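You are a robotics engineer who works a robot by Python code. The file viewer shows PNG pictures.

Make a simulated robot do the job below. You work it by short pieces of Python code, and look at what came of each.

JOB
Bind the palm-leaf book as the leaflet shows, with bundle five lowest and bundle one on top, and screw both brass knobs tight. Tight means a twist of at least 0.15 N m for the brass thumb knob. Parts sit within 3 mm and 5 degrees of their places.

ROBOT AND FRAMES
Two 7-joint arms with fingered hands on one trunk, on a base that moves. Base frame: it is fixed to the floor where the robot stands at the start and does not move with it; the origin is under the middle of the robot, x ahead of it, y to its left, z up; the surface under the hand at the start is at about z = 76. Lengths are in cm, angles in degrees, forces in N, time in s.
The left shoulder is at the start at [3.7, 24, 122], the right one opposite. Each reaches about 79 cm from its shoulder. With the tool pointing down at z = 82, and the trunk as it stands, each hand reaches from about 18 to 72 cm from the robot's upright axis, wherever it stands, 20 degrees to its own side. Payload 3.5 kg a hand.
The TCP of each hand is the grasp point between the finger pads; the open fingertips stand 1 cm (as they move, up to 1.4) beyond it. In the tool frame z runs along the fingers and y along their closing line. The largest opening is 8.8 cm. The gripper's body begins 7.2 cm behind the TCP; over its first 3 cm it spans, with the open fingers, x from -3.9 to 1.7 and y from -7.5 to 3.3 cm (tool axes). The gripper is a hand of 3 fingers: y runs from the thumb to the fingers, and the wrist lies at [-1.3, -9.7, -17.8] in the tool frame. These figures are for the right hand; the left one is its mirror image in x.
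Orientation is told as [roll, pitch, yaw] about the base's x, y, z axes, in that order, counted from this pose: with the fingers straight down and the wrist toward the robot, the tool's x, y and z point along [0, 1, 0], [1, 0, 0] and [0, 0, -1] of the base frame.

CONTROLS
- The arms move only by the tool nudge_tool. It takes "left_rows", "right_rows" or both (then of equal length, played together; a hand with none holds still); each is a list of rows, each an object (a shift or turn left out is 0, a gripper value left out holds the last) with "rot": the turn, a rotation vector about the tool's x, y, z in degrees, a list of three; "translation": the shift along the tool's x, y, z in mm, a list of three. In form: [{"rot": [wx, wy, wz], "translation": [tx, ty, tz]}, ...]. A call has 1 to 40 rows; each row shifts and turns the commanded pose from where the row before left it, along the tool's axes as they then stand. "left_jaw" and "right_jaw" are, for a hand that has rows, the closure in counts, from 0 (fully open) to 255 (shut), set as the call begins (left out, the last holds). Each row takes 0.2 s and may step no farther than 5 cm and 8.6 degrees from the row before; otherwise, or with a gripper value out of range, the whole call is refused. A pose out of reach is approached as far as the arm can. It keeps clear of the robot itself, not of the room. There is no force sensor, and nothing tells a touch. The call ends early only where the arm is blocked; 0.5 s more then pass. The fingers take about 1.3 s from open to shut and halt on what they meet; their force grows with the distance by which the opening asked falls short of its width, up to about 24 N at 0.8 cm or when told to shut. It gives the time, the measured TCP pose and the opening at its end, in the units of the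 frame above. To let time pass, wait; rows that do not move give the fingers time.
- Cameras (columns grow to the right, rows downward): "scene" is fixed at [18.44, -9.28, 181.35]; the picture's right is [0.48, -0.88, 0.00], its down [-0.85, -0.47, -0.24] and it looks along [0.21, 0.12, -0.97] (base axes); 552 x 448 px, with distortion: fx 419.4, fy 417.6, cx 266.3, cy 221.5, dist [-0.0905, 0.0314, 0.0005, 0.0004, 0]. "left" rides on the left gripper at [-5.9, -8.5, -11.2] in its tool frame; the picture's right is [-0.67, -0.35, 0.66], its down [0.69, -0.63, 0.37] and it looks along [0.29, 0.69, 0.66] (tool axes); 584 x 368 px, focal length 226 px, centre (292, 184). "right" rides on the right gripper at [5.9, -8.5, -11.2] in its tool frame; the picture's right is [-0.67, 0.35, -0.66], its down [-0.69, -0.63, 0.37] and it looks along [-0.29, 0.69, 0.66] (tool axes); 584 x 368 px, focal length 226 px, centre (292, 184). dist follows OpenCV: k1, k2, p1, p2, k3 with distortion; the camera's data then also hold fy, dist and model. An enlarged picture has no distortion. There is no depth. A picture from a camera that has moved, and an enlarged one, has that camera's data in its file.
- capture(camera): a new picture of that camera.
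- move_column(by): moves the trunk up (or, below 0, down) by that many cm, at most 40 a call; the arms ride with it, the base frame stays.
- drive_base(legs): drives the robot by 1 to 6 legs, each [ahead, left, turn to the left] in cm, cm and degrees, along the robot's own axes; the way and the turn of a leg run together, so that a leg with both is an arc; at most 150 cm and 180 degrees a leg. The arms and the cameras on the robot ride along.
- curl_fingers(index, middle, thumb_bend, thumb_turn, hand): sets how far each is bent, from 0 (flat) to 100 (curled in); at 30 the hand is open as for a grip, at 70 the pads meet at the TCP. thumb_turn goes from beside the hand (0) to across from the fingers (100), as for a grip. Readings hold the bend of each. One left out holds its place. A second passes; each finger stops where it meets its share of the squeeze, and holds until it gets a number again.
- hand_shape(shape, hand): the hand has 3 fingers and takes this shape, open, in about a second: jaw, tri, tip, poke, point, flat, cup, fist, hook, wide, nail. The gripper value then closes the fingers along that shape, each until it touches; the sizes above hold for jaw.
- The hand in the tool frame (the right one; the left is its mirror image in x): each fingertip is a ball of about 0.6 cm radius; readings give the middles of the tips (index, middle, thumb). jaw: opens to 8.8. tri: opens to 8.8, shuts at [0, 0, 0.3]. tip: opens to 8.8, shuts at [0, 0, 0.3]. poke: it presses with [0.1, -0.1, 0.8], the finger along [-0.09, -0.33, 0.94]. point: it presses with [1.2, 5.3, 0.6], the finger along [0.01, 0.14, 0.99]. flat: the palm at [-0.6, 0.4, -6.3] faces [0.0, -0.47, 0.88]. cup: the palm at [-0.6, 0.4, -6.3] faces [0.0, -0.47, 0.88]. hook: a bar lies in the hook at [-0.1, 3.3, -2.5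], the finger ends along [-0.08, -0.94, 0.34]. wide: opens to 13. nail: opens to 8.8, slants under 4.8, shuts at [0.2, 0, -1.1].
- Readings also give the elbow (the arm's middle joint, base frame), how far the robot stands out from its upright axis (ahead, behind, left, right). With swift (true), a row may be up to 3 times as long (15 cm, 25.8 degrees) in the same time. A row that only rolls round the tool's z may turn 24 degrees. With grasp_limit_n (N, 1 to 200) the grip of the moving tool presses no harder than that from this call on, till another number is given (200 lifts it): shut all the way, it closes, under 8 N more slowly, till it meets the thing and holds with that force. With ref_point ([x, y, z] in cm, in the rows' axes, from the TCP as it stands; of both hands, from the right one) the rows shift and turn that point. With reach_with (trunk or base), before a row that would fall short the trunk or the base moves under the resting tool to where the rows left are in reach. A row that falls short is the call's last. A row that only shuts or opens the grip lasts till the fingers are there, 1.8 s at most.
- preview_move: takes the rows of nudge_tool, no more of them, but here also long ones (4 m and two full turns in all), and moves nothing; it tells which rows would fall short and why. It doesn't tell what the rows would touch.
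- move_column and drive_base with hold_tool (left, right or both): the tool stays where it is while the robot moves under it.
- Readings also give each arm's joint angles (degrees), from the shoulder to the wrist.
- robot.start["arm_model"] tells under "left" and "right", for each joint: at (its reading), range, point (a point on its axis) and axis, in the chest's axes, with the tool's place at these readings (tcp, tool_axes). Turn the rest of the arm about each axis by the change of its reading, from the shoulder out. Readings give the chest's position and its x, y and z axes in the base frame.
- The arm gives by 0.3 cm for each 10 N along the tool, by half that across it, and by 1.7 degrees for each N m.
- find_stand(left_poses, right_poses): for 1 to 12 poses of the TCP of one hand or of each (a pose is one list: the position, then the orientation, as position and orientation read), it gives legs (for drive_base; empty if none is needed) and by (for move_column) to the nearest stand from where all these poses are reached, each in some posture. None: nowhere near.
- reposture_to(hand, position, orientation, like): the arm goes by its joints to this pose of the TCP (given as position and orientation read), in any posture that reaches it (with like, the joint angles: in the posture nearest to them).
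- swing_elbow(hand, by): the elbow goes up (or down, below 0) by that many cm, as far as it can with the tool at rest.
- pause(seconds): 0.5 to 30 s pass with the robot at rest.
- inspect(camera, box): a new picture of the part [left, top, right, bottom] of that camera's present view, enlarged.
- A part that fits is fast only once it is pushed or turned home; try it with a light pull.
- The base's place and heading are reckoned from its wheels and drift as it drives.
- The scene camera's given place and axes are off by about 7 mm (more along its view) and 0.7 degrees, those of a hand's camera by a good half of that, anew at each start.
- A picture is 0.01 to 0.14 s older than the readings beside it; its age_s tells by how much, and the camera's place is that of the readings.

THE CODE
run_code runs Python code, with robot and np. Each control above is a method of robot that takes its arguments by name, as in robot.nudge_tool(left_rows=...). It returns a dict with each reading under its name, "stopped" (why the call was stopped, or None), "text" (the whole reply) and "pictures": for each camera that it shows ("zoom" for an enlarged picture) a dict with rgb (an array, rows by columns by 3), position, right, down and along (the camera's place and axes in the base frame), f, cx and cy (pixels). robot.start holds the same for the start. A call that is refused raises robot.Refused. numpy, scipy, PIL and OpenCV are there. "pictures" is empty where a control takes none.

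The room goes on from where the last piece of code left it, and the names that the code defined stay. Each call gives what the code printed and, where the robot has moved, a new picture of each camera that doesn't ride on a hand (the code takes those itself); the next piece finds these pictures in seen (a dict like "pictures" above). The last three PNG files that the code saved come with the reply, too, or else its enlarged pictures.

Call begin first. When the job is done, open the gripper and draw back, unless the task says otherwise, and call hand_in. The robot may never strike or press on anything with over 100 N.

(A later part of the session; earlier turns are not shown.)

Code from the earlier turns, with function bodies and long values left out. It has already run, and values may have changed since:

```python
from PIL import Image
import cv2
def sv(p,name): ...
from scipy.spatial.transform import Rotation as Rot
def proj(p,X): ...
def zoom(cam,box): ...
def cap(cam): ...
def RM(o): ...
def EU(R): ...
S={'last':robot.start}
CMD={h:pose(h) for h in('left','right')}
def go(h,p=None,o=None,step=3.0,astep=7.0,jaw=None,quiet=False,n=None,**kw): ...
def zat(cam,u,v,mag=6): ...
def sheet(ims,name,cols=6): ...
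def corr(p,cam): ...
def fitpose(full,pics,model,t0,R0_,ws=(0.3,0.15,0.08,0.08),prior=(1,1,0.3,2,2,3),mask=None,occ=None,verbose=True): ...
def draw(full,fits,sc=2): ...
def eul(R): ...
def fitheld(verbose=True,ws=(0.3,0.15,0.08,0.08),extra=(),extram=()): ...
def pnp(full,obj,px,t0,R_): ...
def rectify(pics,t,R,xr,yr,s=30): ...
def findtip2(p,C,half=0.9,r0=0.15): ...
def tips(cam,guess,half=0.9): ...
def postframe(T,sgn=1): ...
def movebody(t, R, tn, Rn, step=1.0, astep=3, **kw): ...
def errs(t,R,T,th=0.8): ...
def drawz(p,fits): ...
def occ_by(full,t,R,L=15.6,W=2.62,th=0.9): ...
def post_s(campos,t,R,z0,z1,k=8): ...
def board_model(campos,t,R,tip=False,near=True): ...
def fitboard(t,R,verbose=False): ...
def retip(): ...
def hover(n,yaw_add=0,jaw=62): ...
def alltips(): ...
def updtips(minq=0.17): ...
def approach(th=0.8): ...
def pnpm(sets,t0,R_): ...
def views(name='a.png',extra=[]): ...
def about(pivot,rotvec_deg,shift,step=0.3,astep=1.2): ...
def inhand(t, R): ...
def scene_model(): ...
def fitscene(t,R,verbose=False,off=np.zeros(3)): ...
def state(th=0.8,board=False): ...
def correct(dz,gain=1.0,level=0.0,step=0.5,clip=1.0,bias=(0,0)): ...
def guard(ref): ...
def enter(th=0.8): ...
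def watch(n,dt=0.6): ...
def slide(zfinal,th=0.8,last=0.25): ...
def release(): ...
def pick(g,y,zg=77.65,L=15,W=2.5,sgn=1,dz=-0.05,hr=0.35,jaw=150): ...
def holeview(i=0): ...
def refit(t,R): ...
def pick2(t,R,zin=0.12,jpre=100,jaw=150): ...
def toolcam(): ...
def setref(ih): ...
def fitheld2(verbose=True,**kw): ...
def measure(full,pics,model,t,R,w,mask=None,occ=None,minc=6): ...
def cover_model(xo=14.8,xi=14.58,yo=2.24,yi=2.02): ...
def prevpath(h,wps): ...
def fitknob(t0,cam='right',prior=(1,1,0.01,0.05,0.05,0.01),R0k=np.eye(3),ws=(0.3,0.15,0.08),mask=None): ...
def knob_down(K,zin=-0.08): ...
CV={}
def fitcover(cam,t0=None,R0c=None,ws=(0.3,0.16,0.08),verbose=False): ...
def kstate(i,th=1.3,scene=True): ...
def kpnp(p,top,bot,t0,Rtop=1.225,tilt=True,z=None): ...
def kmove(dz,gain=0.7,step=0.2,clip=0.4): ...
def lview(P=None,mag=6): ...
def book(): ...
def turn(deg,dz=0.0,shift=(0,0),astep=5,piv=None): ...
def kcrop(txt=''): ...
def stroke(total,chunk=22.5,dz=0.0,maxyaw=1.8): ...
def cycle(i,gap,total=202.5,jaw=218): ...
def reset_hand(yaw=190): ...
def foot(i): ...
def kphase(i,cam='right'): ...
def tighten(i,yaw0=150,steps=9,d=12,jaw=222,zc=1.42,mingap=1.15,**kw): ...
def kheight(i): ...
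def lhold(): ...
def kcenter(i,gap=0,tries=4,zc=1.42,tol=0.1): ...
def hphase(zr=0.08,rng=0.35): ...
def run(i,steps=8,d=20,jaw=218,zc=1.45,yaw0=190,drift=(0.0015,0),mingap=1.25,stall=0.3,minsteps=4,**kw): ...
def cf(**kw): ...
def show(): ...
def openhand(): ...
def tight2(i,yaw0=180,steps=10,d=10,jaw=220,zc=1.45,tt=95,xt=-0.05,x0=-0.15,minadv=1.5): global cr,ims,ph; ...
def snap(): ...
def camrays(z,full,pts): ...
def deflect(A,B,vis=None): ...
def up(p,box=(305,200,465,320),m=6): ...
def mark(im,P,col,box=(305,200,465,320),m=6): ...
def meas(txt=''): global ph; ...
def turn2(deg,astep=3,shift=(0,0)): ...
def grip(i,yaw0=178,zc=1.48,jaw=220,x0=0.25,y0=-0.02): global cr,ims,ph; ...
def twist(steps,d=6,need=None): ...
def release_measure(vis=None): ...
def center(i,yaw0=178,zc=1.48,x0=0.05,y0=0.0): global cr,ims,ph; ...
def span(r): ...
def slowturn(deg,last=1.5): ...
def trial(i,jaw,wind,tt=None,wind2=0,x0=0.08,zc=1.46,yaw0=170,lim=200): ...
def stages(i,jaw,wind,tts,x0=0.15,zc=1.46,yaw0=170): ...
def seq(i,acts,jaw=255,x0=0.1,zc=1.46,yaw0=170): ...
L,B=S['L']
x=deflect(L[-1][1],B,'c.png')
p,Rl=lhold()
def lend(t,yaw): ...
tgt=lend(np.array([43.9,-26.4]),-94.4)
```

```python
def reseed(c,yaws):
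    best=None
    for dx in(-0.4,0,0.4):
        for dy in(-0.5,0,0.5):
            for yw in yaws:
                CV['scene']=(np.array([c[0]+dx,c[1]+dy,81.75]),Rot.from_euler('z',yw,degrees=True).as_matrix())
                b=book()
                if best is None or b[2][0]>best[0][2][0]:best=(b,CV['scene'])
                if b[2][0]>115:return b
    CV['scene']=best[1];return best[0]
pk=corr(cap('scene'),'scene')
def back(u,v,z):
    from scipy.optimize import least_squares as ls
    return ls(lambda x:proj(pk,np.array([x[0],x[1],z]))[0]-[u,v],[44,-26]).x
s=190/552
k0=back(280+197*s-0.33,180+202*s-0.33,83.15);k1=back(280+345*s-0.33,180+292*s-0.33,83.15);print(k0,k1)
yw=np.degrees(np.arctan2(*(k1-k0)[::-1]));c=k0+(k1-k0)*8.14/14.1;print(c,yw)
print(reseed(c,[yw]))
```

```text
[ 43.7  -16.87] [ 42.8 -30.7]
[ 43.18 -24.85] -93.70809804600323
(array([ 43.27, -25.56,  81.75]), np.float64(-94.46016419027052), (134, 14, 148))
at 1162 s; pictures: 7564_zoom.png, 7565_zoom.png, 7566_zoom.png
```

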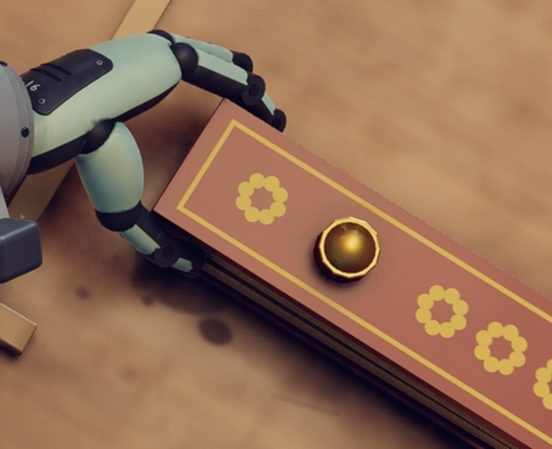

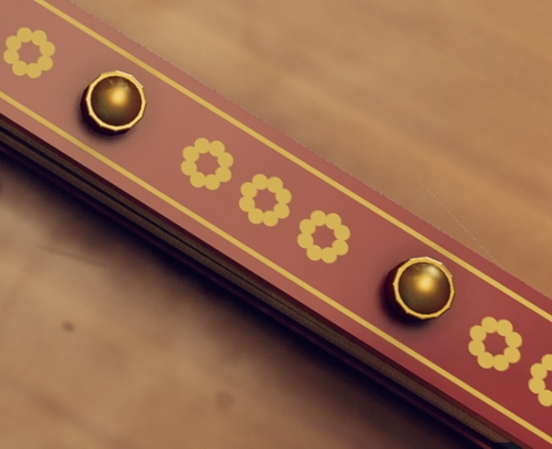

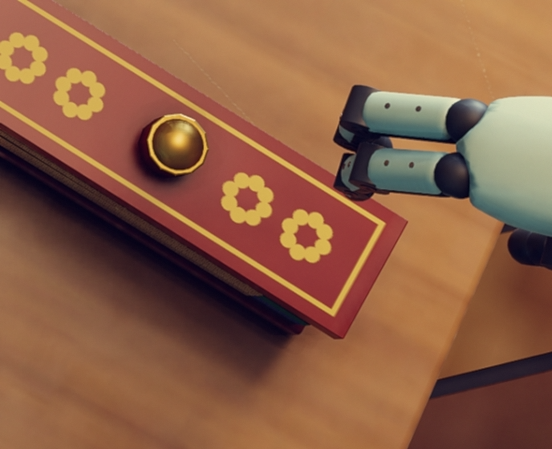

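```python
for k in range(5):
    t,yaw,q=book();e=np.array([43.9,-26.4])-t[:2];print(t,yaw,q,'error',e)
    if np.abs(e).max()<0.13 or q[0]<90:break
    d=e*min(1,0.5/np.linalg.norm(e))
    go('left',CMD['left'][0]+[d[0],d[1],0],step=0.15,quiet=True);robot.pause(seconds=0.5)
    CV['scene']=(t+np.r_[0.6*d,0],CV['scene'][1])
print(book())
go('left',jaw=20,n=6);print(book())
```

```text
[ 43.28 -25.57  81.75] -94.46793999872094 (134, 14, 148) error [ 0.62 -0.83]
[ 43.33 -25.73  81.75] -95.25248400968582 (134, 14, 148) error [ 0.57 -0.67]
[ 43.4  -26.04  81.75] -96.15479950460293 (134, 14, 148) error [ 0.5  -0.36]
[ 43.56 -26.27  81.75] -96.7861035911082 (134, 14, 148) error [ 0.34 -0.13]
[ 43.73 -26.39  81.75] -97.57439370493461 (127, 14, 148) error [ 0.17 -0.01]
(array([ 43.8 , -26.32,  81.75]), np.float64(-97.8417639013297), (123, 14, 148))
left t 1171.9 pos [45.77, -12.97, 79.14] ori [-50.3, -0.1, -6.3] gap 8.32 cmd [ 45.61 -13.32  79.14] [-50.     0.    -6.18] j [32.8, 18.6, -56.5, 77.3, 35.4, -22.7, 74.9]  
(array([ 43.82, -26.5 ,  81.75]), np.float64(-97.9881518558263), (132, 14, 148))
at 1172 s; pictures: scene, 7603_zoom.png, 7604_zoom.png, 7605_zoom.png
```

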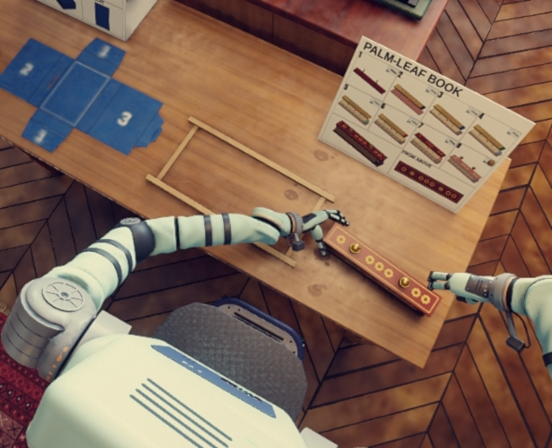

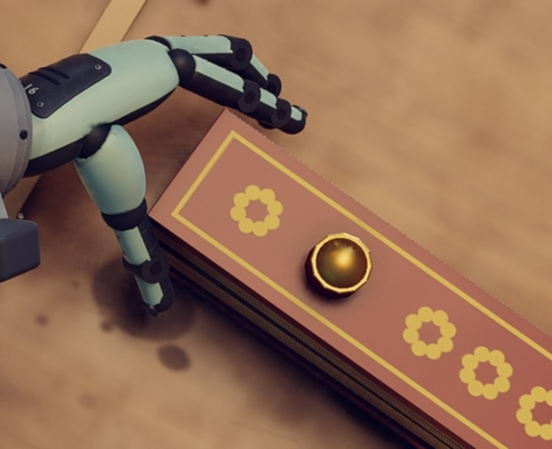

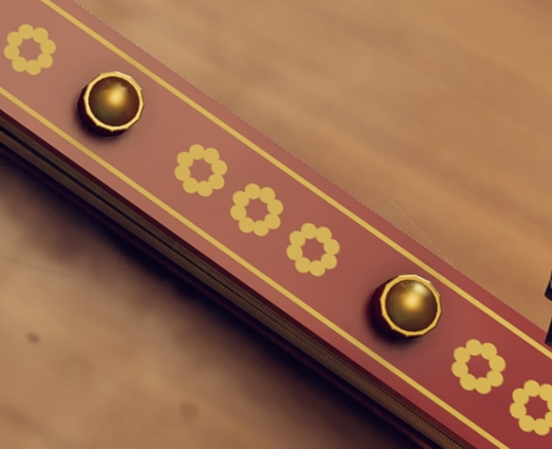

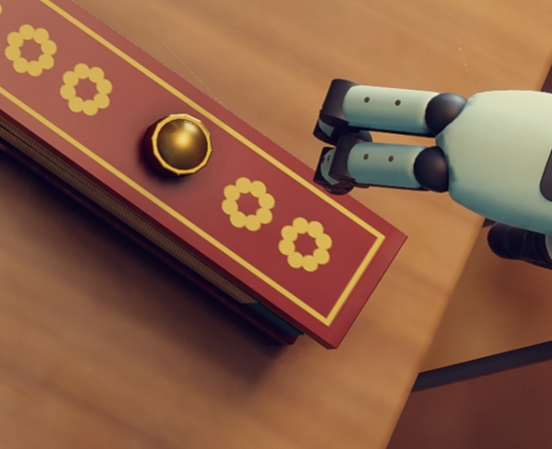

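```python
Rl=CMD['left'][1]
go('left',CMD['left'][0]-Rl[:,2]*7,step=1.0)
robot.pause(seconds=0.5);print(book())
sv(cap('left'),'a.png')
t,R=CV['scene']
z1=lview(t+R@np.array([-13,-2.3,-2.8])+[0,0.37,0],4);z2=lview(t+R@np.array([8,-2.3,-2.8])+[0,0.37,0],4)
sheet([z1,z2],'b.png',2)
sv(cap('right'),'c.png')
```

```text
left t 1173.7 pos [46.42, -7.82, 83.66] ori [-50.2, -0.1, -6.2] gap 8.29 cmd [46.19 -7.99 83.64] [-50.     0.    -6.18] j [33.5, 29.9, -55.1, 90.1, 42.6, -27.9, 77.0]  
(array([ 43.81, -26.52,  81.75]), np.float64(-98.0823057472369), (134, 14, 148))
at 1174 s; pictures: scene, a.png, b.png, c.png
```

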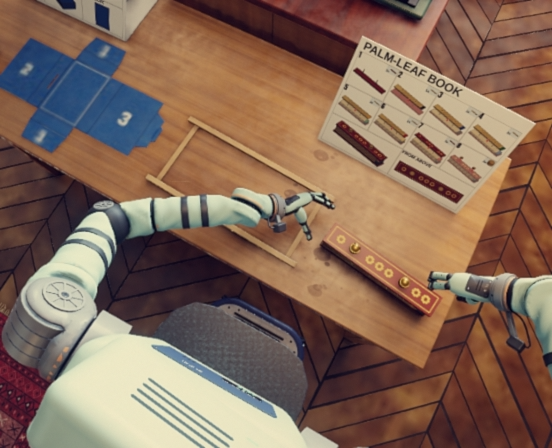

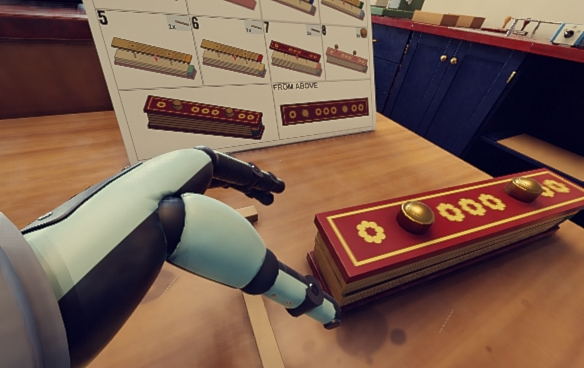

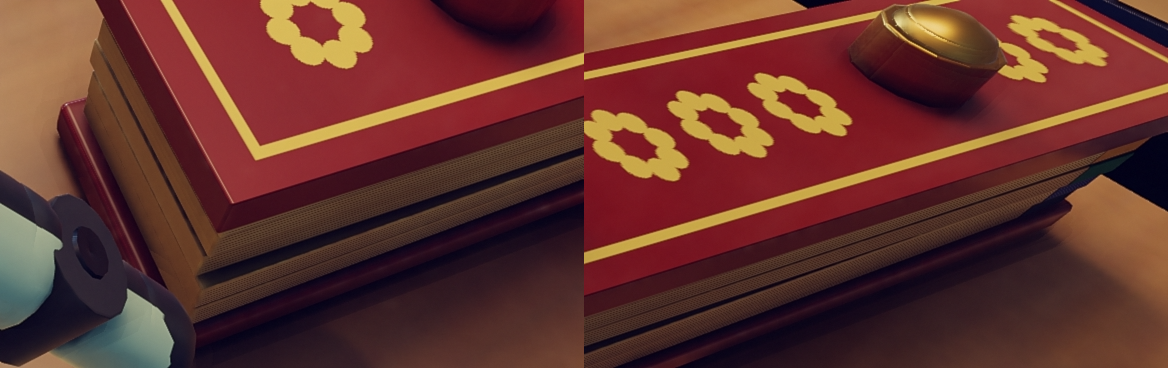

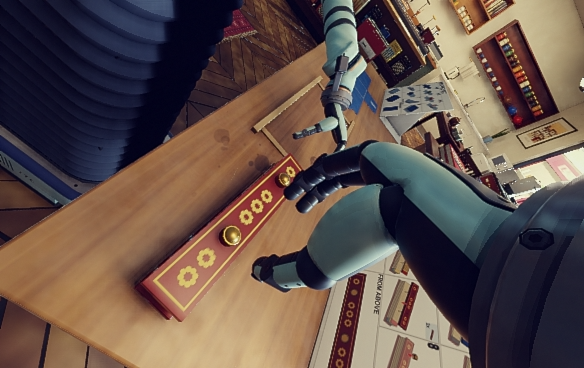

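```python
go('right',[44,-50,98],step=2.0,quiet=True);go('right',[46,-52,86],step=1.5);robot.pause(seconds=0.5)
t,R=CV['scene'];CV['right']=(t+[0.02,0.37,0.1],R)
tr,Rr,q,full,pics,f=fitcover('right');print(tr,eul(Rr),q)
P=tr+Rr@np.array([14.8,0,-2.7]);u,v=proj(full,P)[0];z=zat('right',u,v,4)
g=lambda im:(255*(im/255.)**0.6).astype(np.uint8)
Image.fromarray(cv2.resize(g(z['rgb']),None,fx=2,fy=2,interpolation=cv2.INTER_CUBIC)).save('a.png');sv(cap('right'),'b.png')
pl=cap('left');P=t+[0,0.37,0]+R@np.array([-14.8,-0.5,-2.7]);u,v=proj(pl,P)[0];zl=zat('left',u,v,5)
Image.fromarray(cv2.resize(g(zl['rgb']),None,fx=2,fy=2,interpolation=cv2.INTER_CUBIC)).save('c.png')
```

```text
right t 1178.7 pos [45.99, -52.9, 86.21] ori [0.0, -0.1, 91.3] gap 4.57 cmd [ 46. -52.  86.] [ 0.  0. 91.] j [42.7, 60.1, -40.1, 41.8, 145.5, -106.1, -78.9]  
[ 43.95 -25.94  81.83] [ -0.05  -0.03 -97.94] (np.int64(141), 21, 141)
at 1179 s; pictures: scene, a.png, b.png, c.png
```

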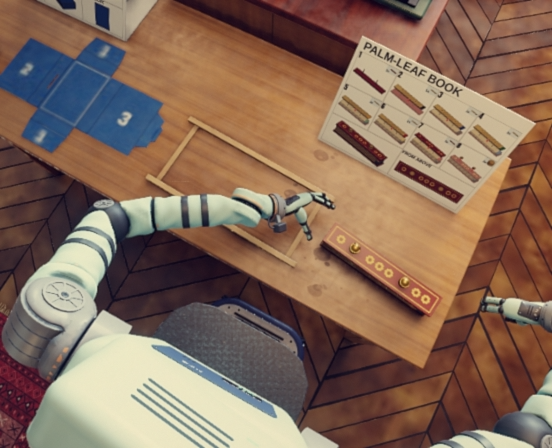

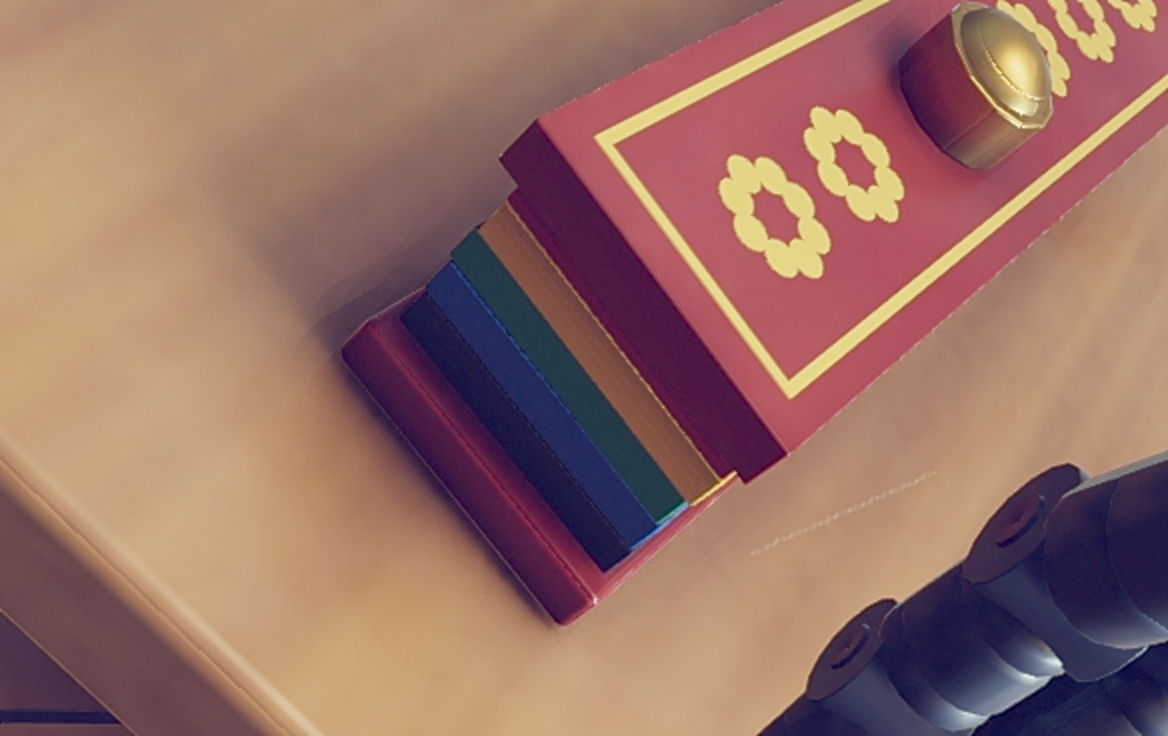

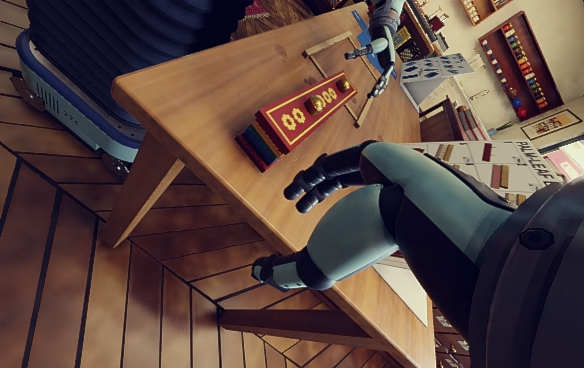

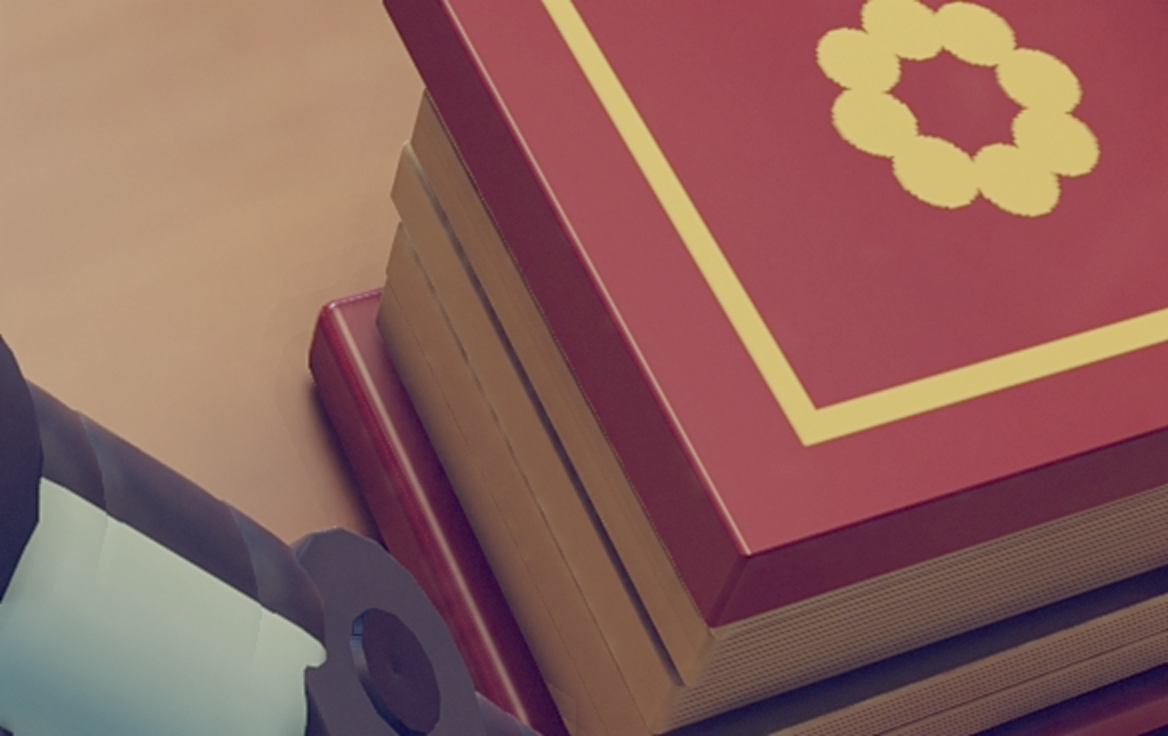

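```python
go('left',CMD['left'][0]+[-2,6,10],step=1.5,jaw=0)
go('right',[42,-52,98],step=2.0,jaw=0)
go('left',CMD['left'][0]+[-8,14,6],step=2.0)
robot.pause(seconds=2.0)
print(book())
now=cap('scene');p0=robot.start['pictures']['scene']
sheet([cv2.resize(p0['rgb'],None,fx=1.7,fy=1.7,interpolation=cv2.INTER_CUBIC),cv2.resize(now['rgb'],None,fx=1.7,fy=1.7,interpolation=cv2.INTER_CUBIC)],'a.png',2)
sv(zoom('scene',[305,205,455,327]),'b.png')
```

```text
left t 1181.2 pos [44.39, -1.71, 93.67] ori [-50.1, -0.1, -6.0] gap 8.29 cmd [44.19 -1.99 93.64] [-50.     0.    -6.18] j [33.5, 47.1, -49.2, 113.2, 51.5, -39.3, 86.5]  
right t 1183.0 pos [42.37, -52.89, 98.15] ori [-0.1, 0.0, 91.3] gap 8.02 cmd [ 42. -52.  98.] [ 0.  0. 91.] j [36.3, 80.0, -34.9, 70.0, 156.5, -107.1, -63.4]  
left t 1185.4 pos [36.33, 12.15, 99.69] ori [-50.3, -0.1, -6.3] gap 8.29 cmd [36.19 12.01 99.64] [-50.     0.    -6.18] j [22.0, 86.9, -44.2, 132.6, 67.1, -14.9, 73.6]  
(array([ 43.81, -26.52,  81.75]), np.float64(-98.07445451372448), (134, 14, 148))
at 1189 s; pictures: scene, a.png, b.png
```

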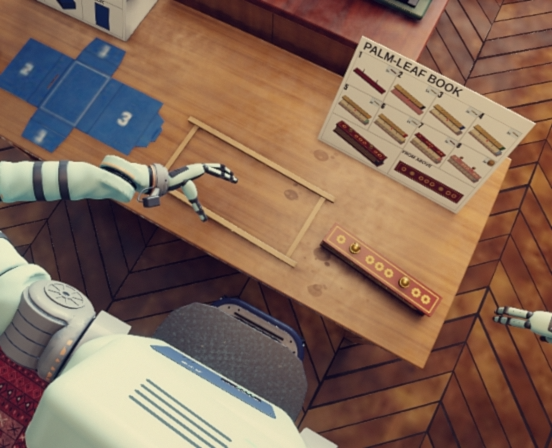

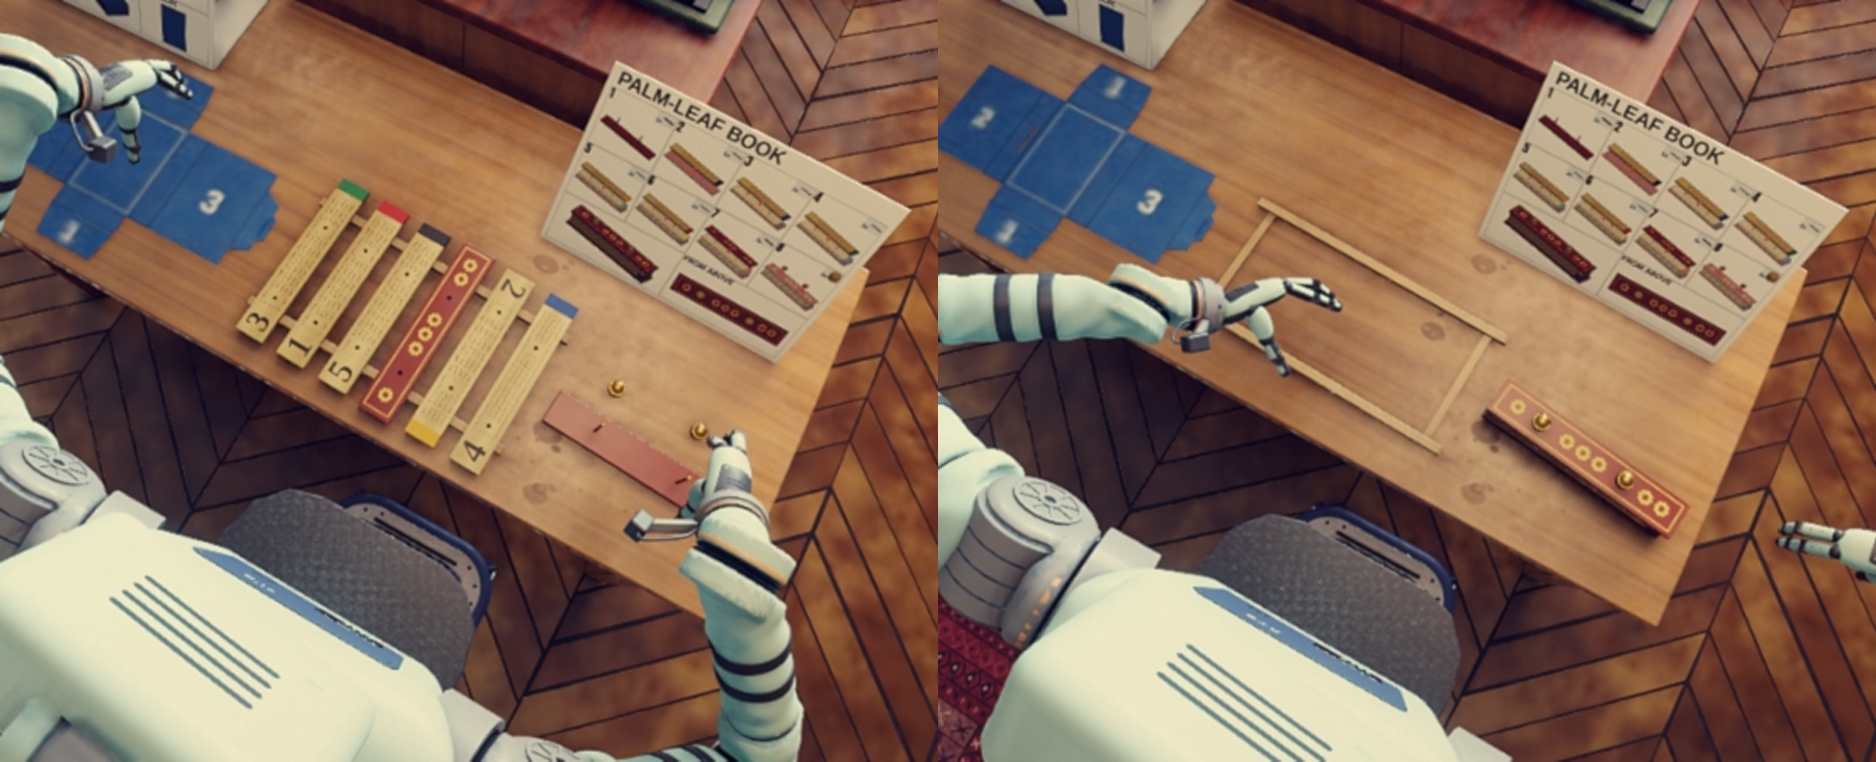

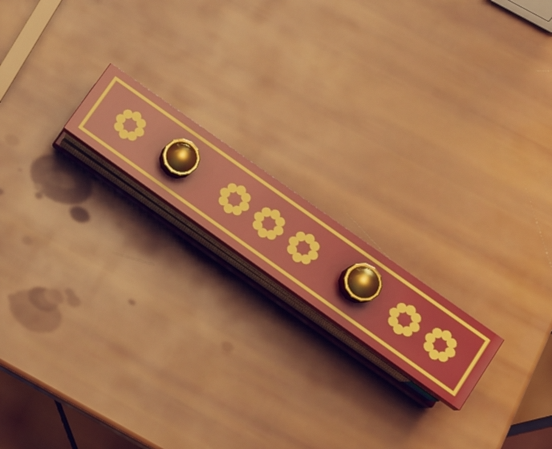

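Request:
hand_in()

```text
Handed in.
```

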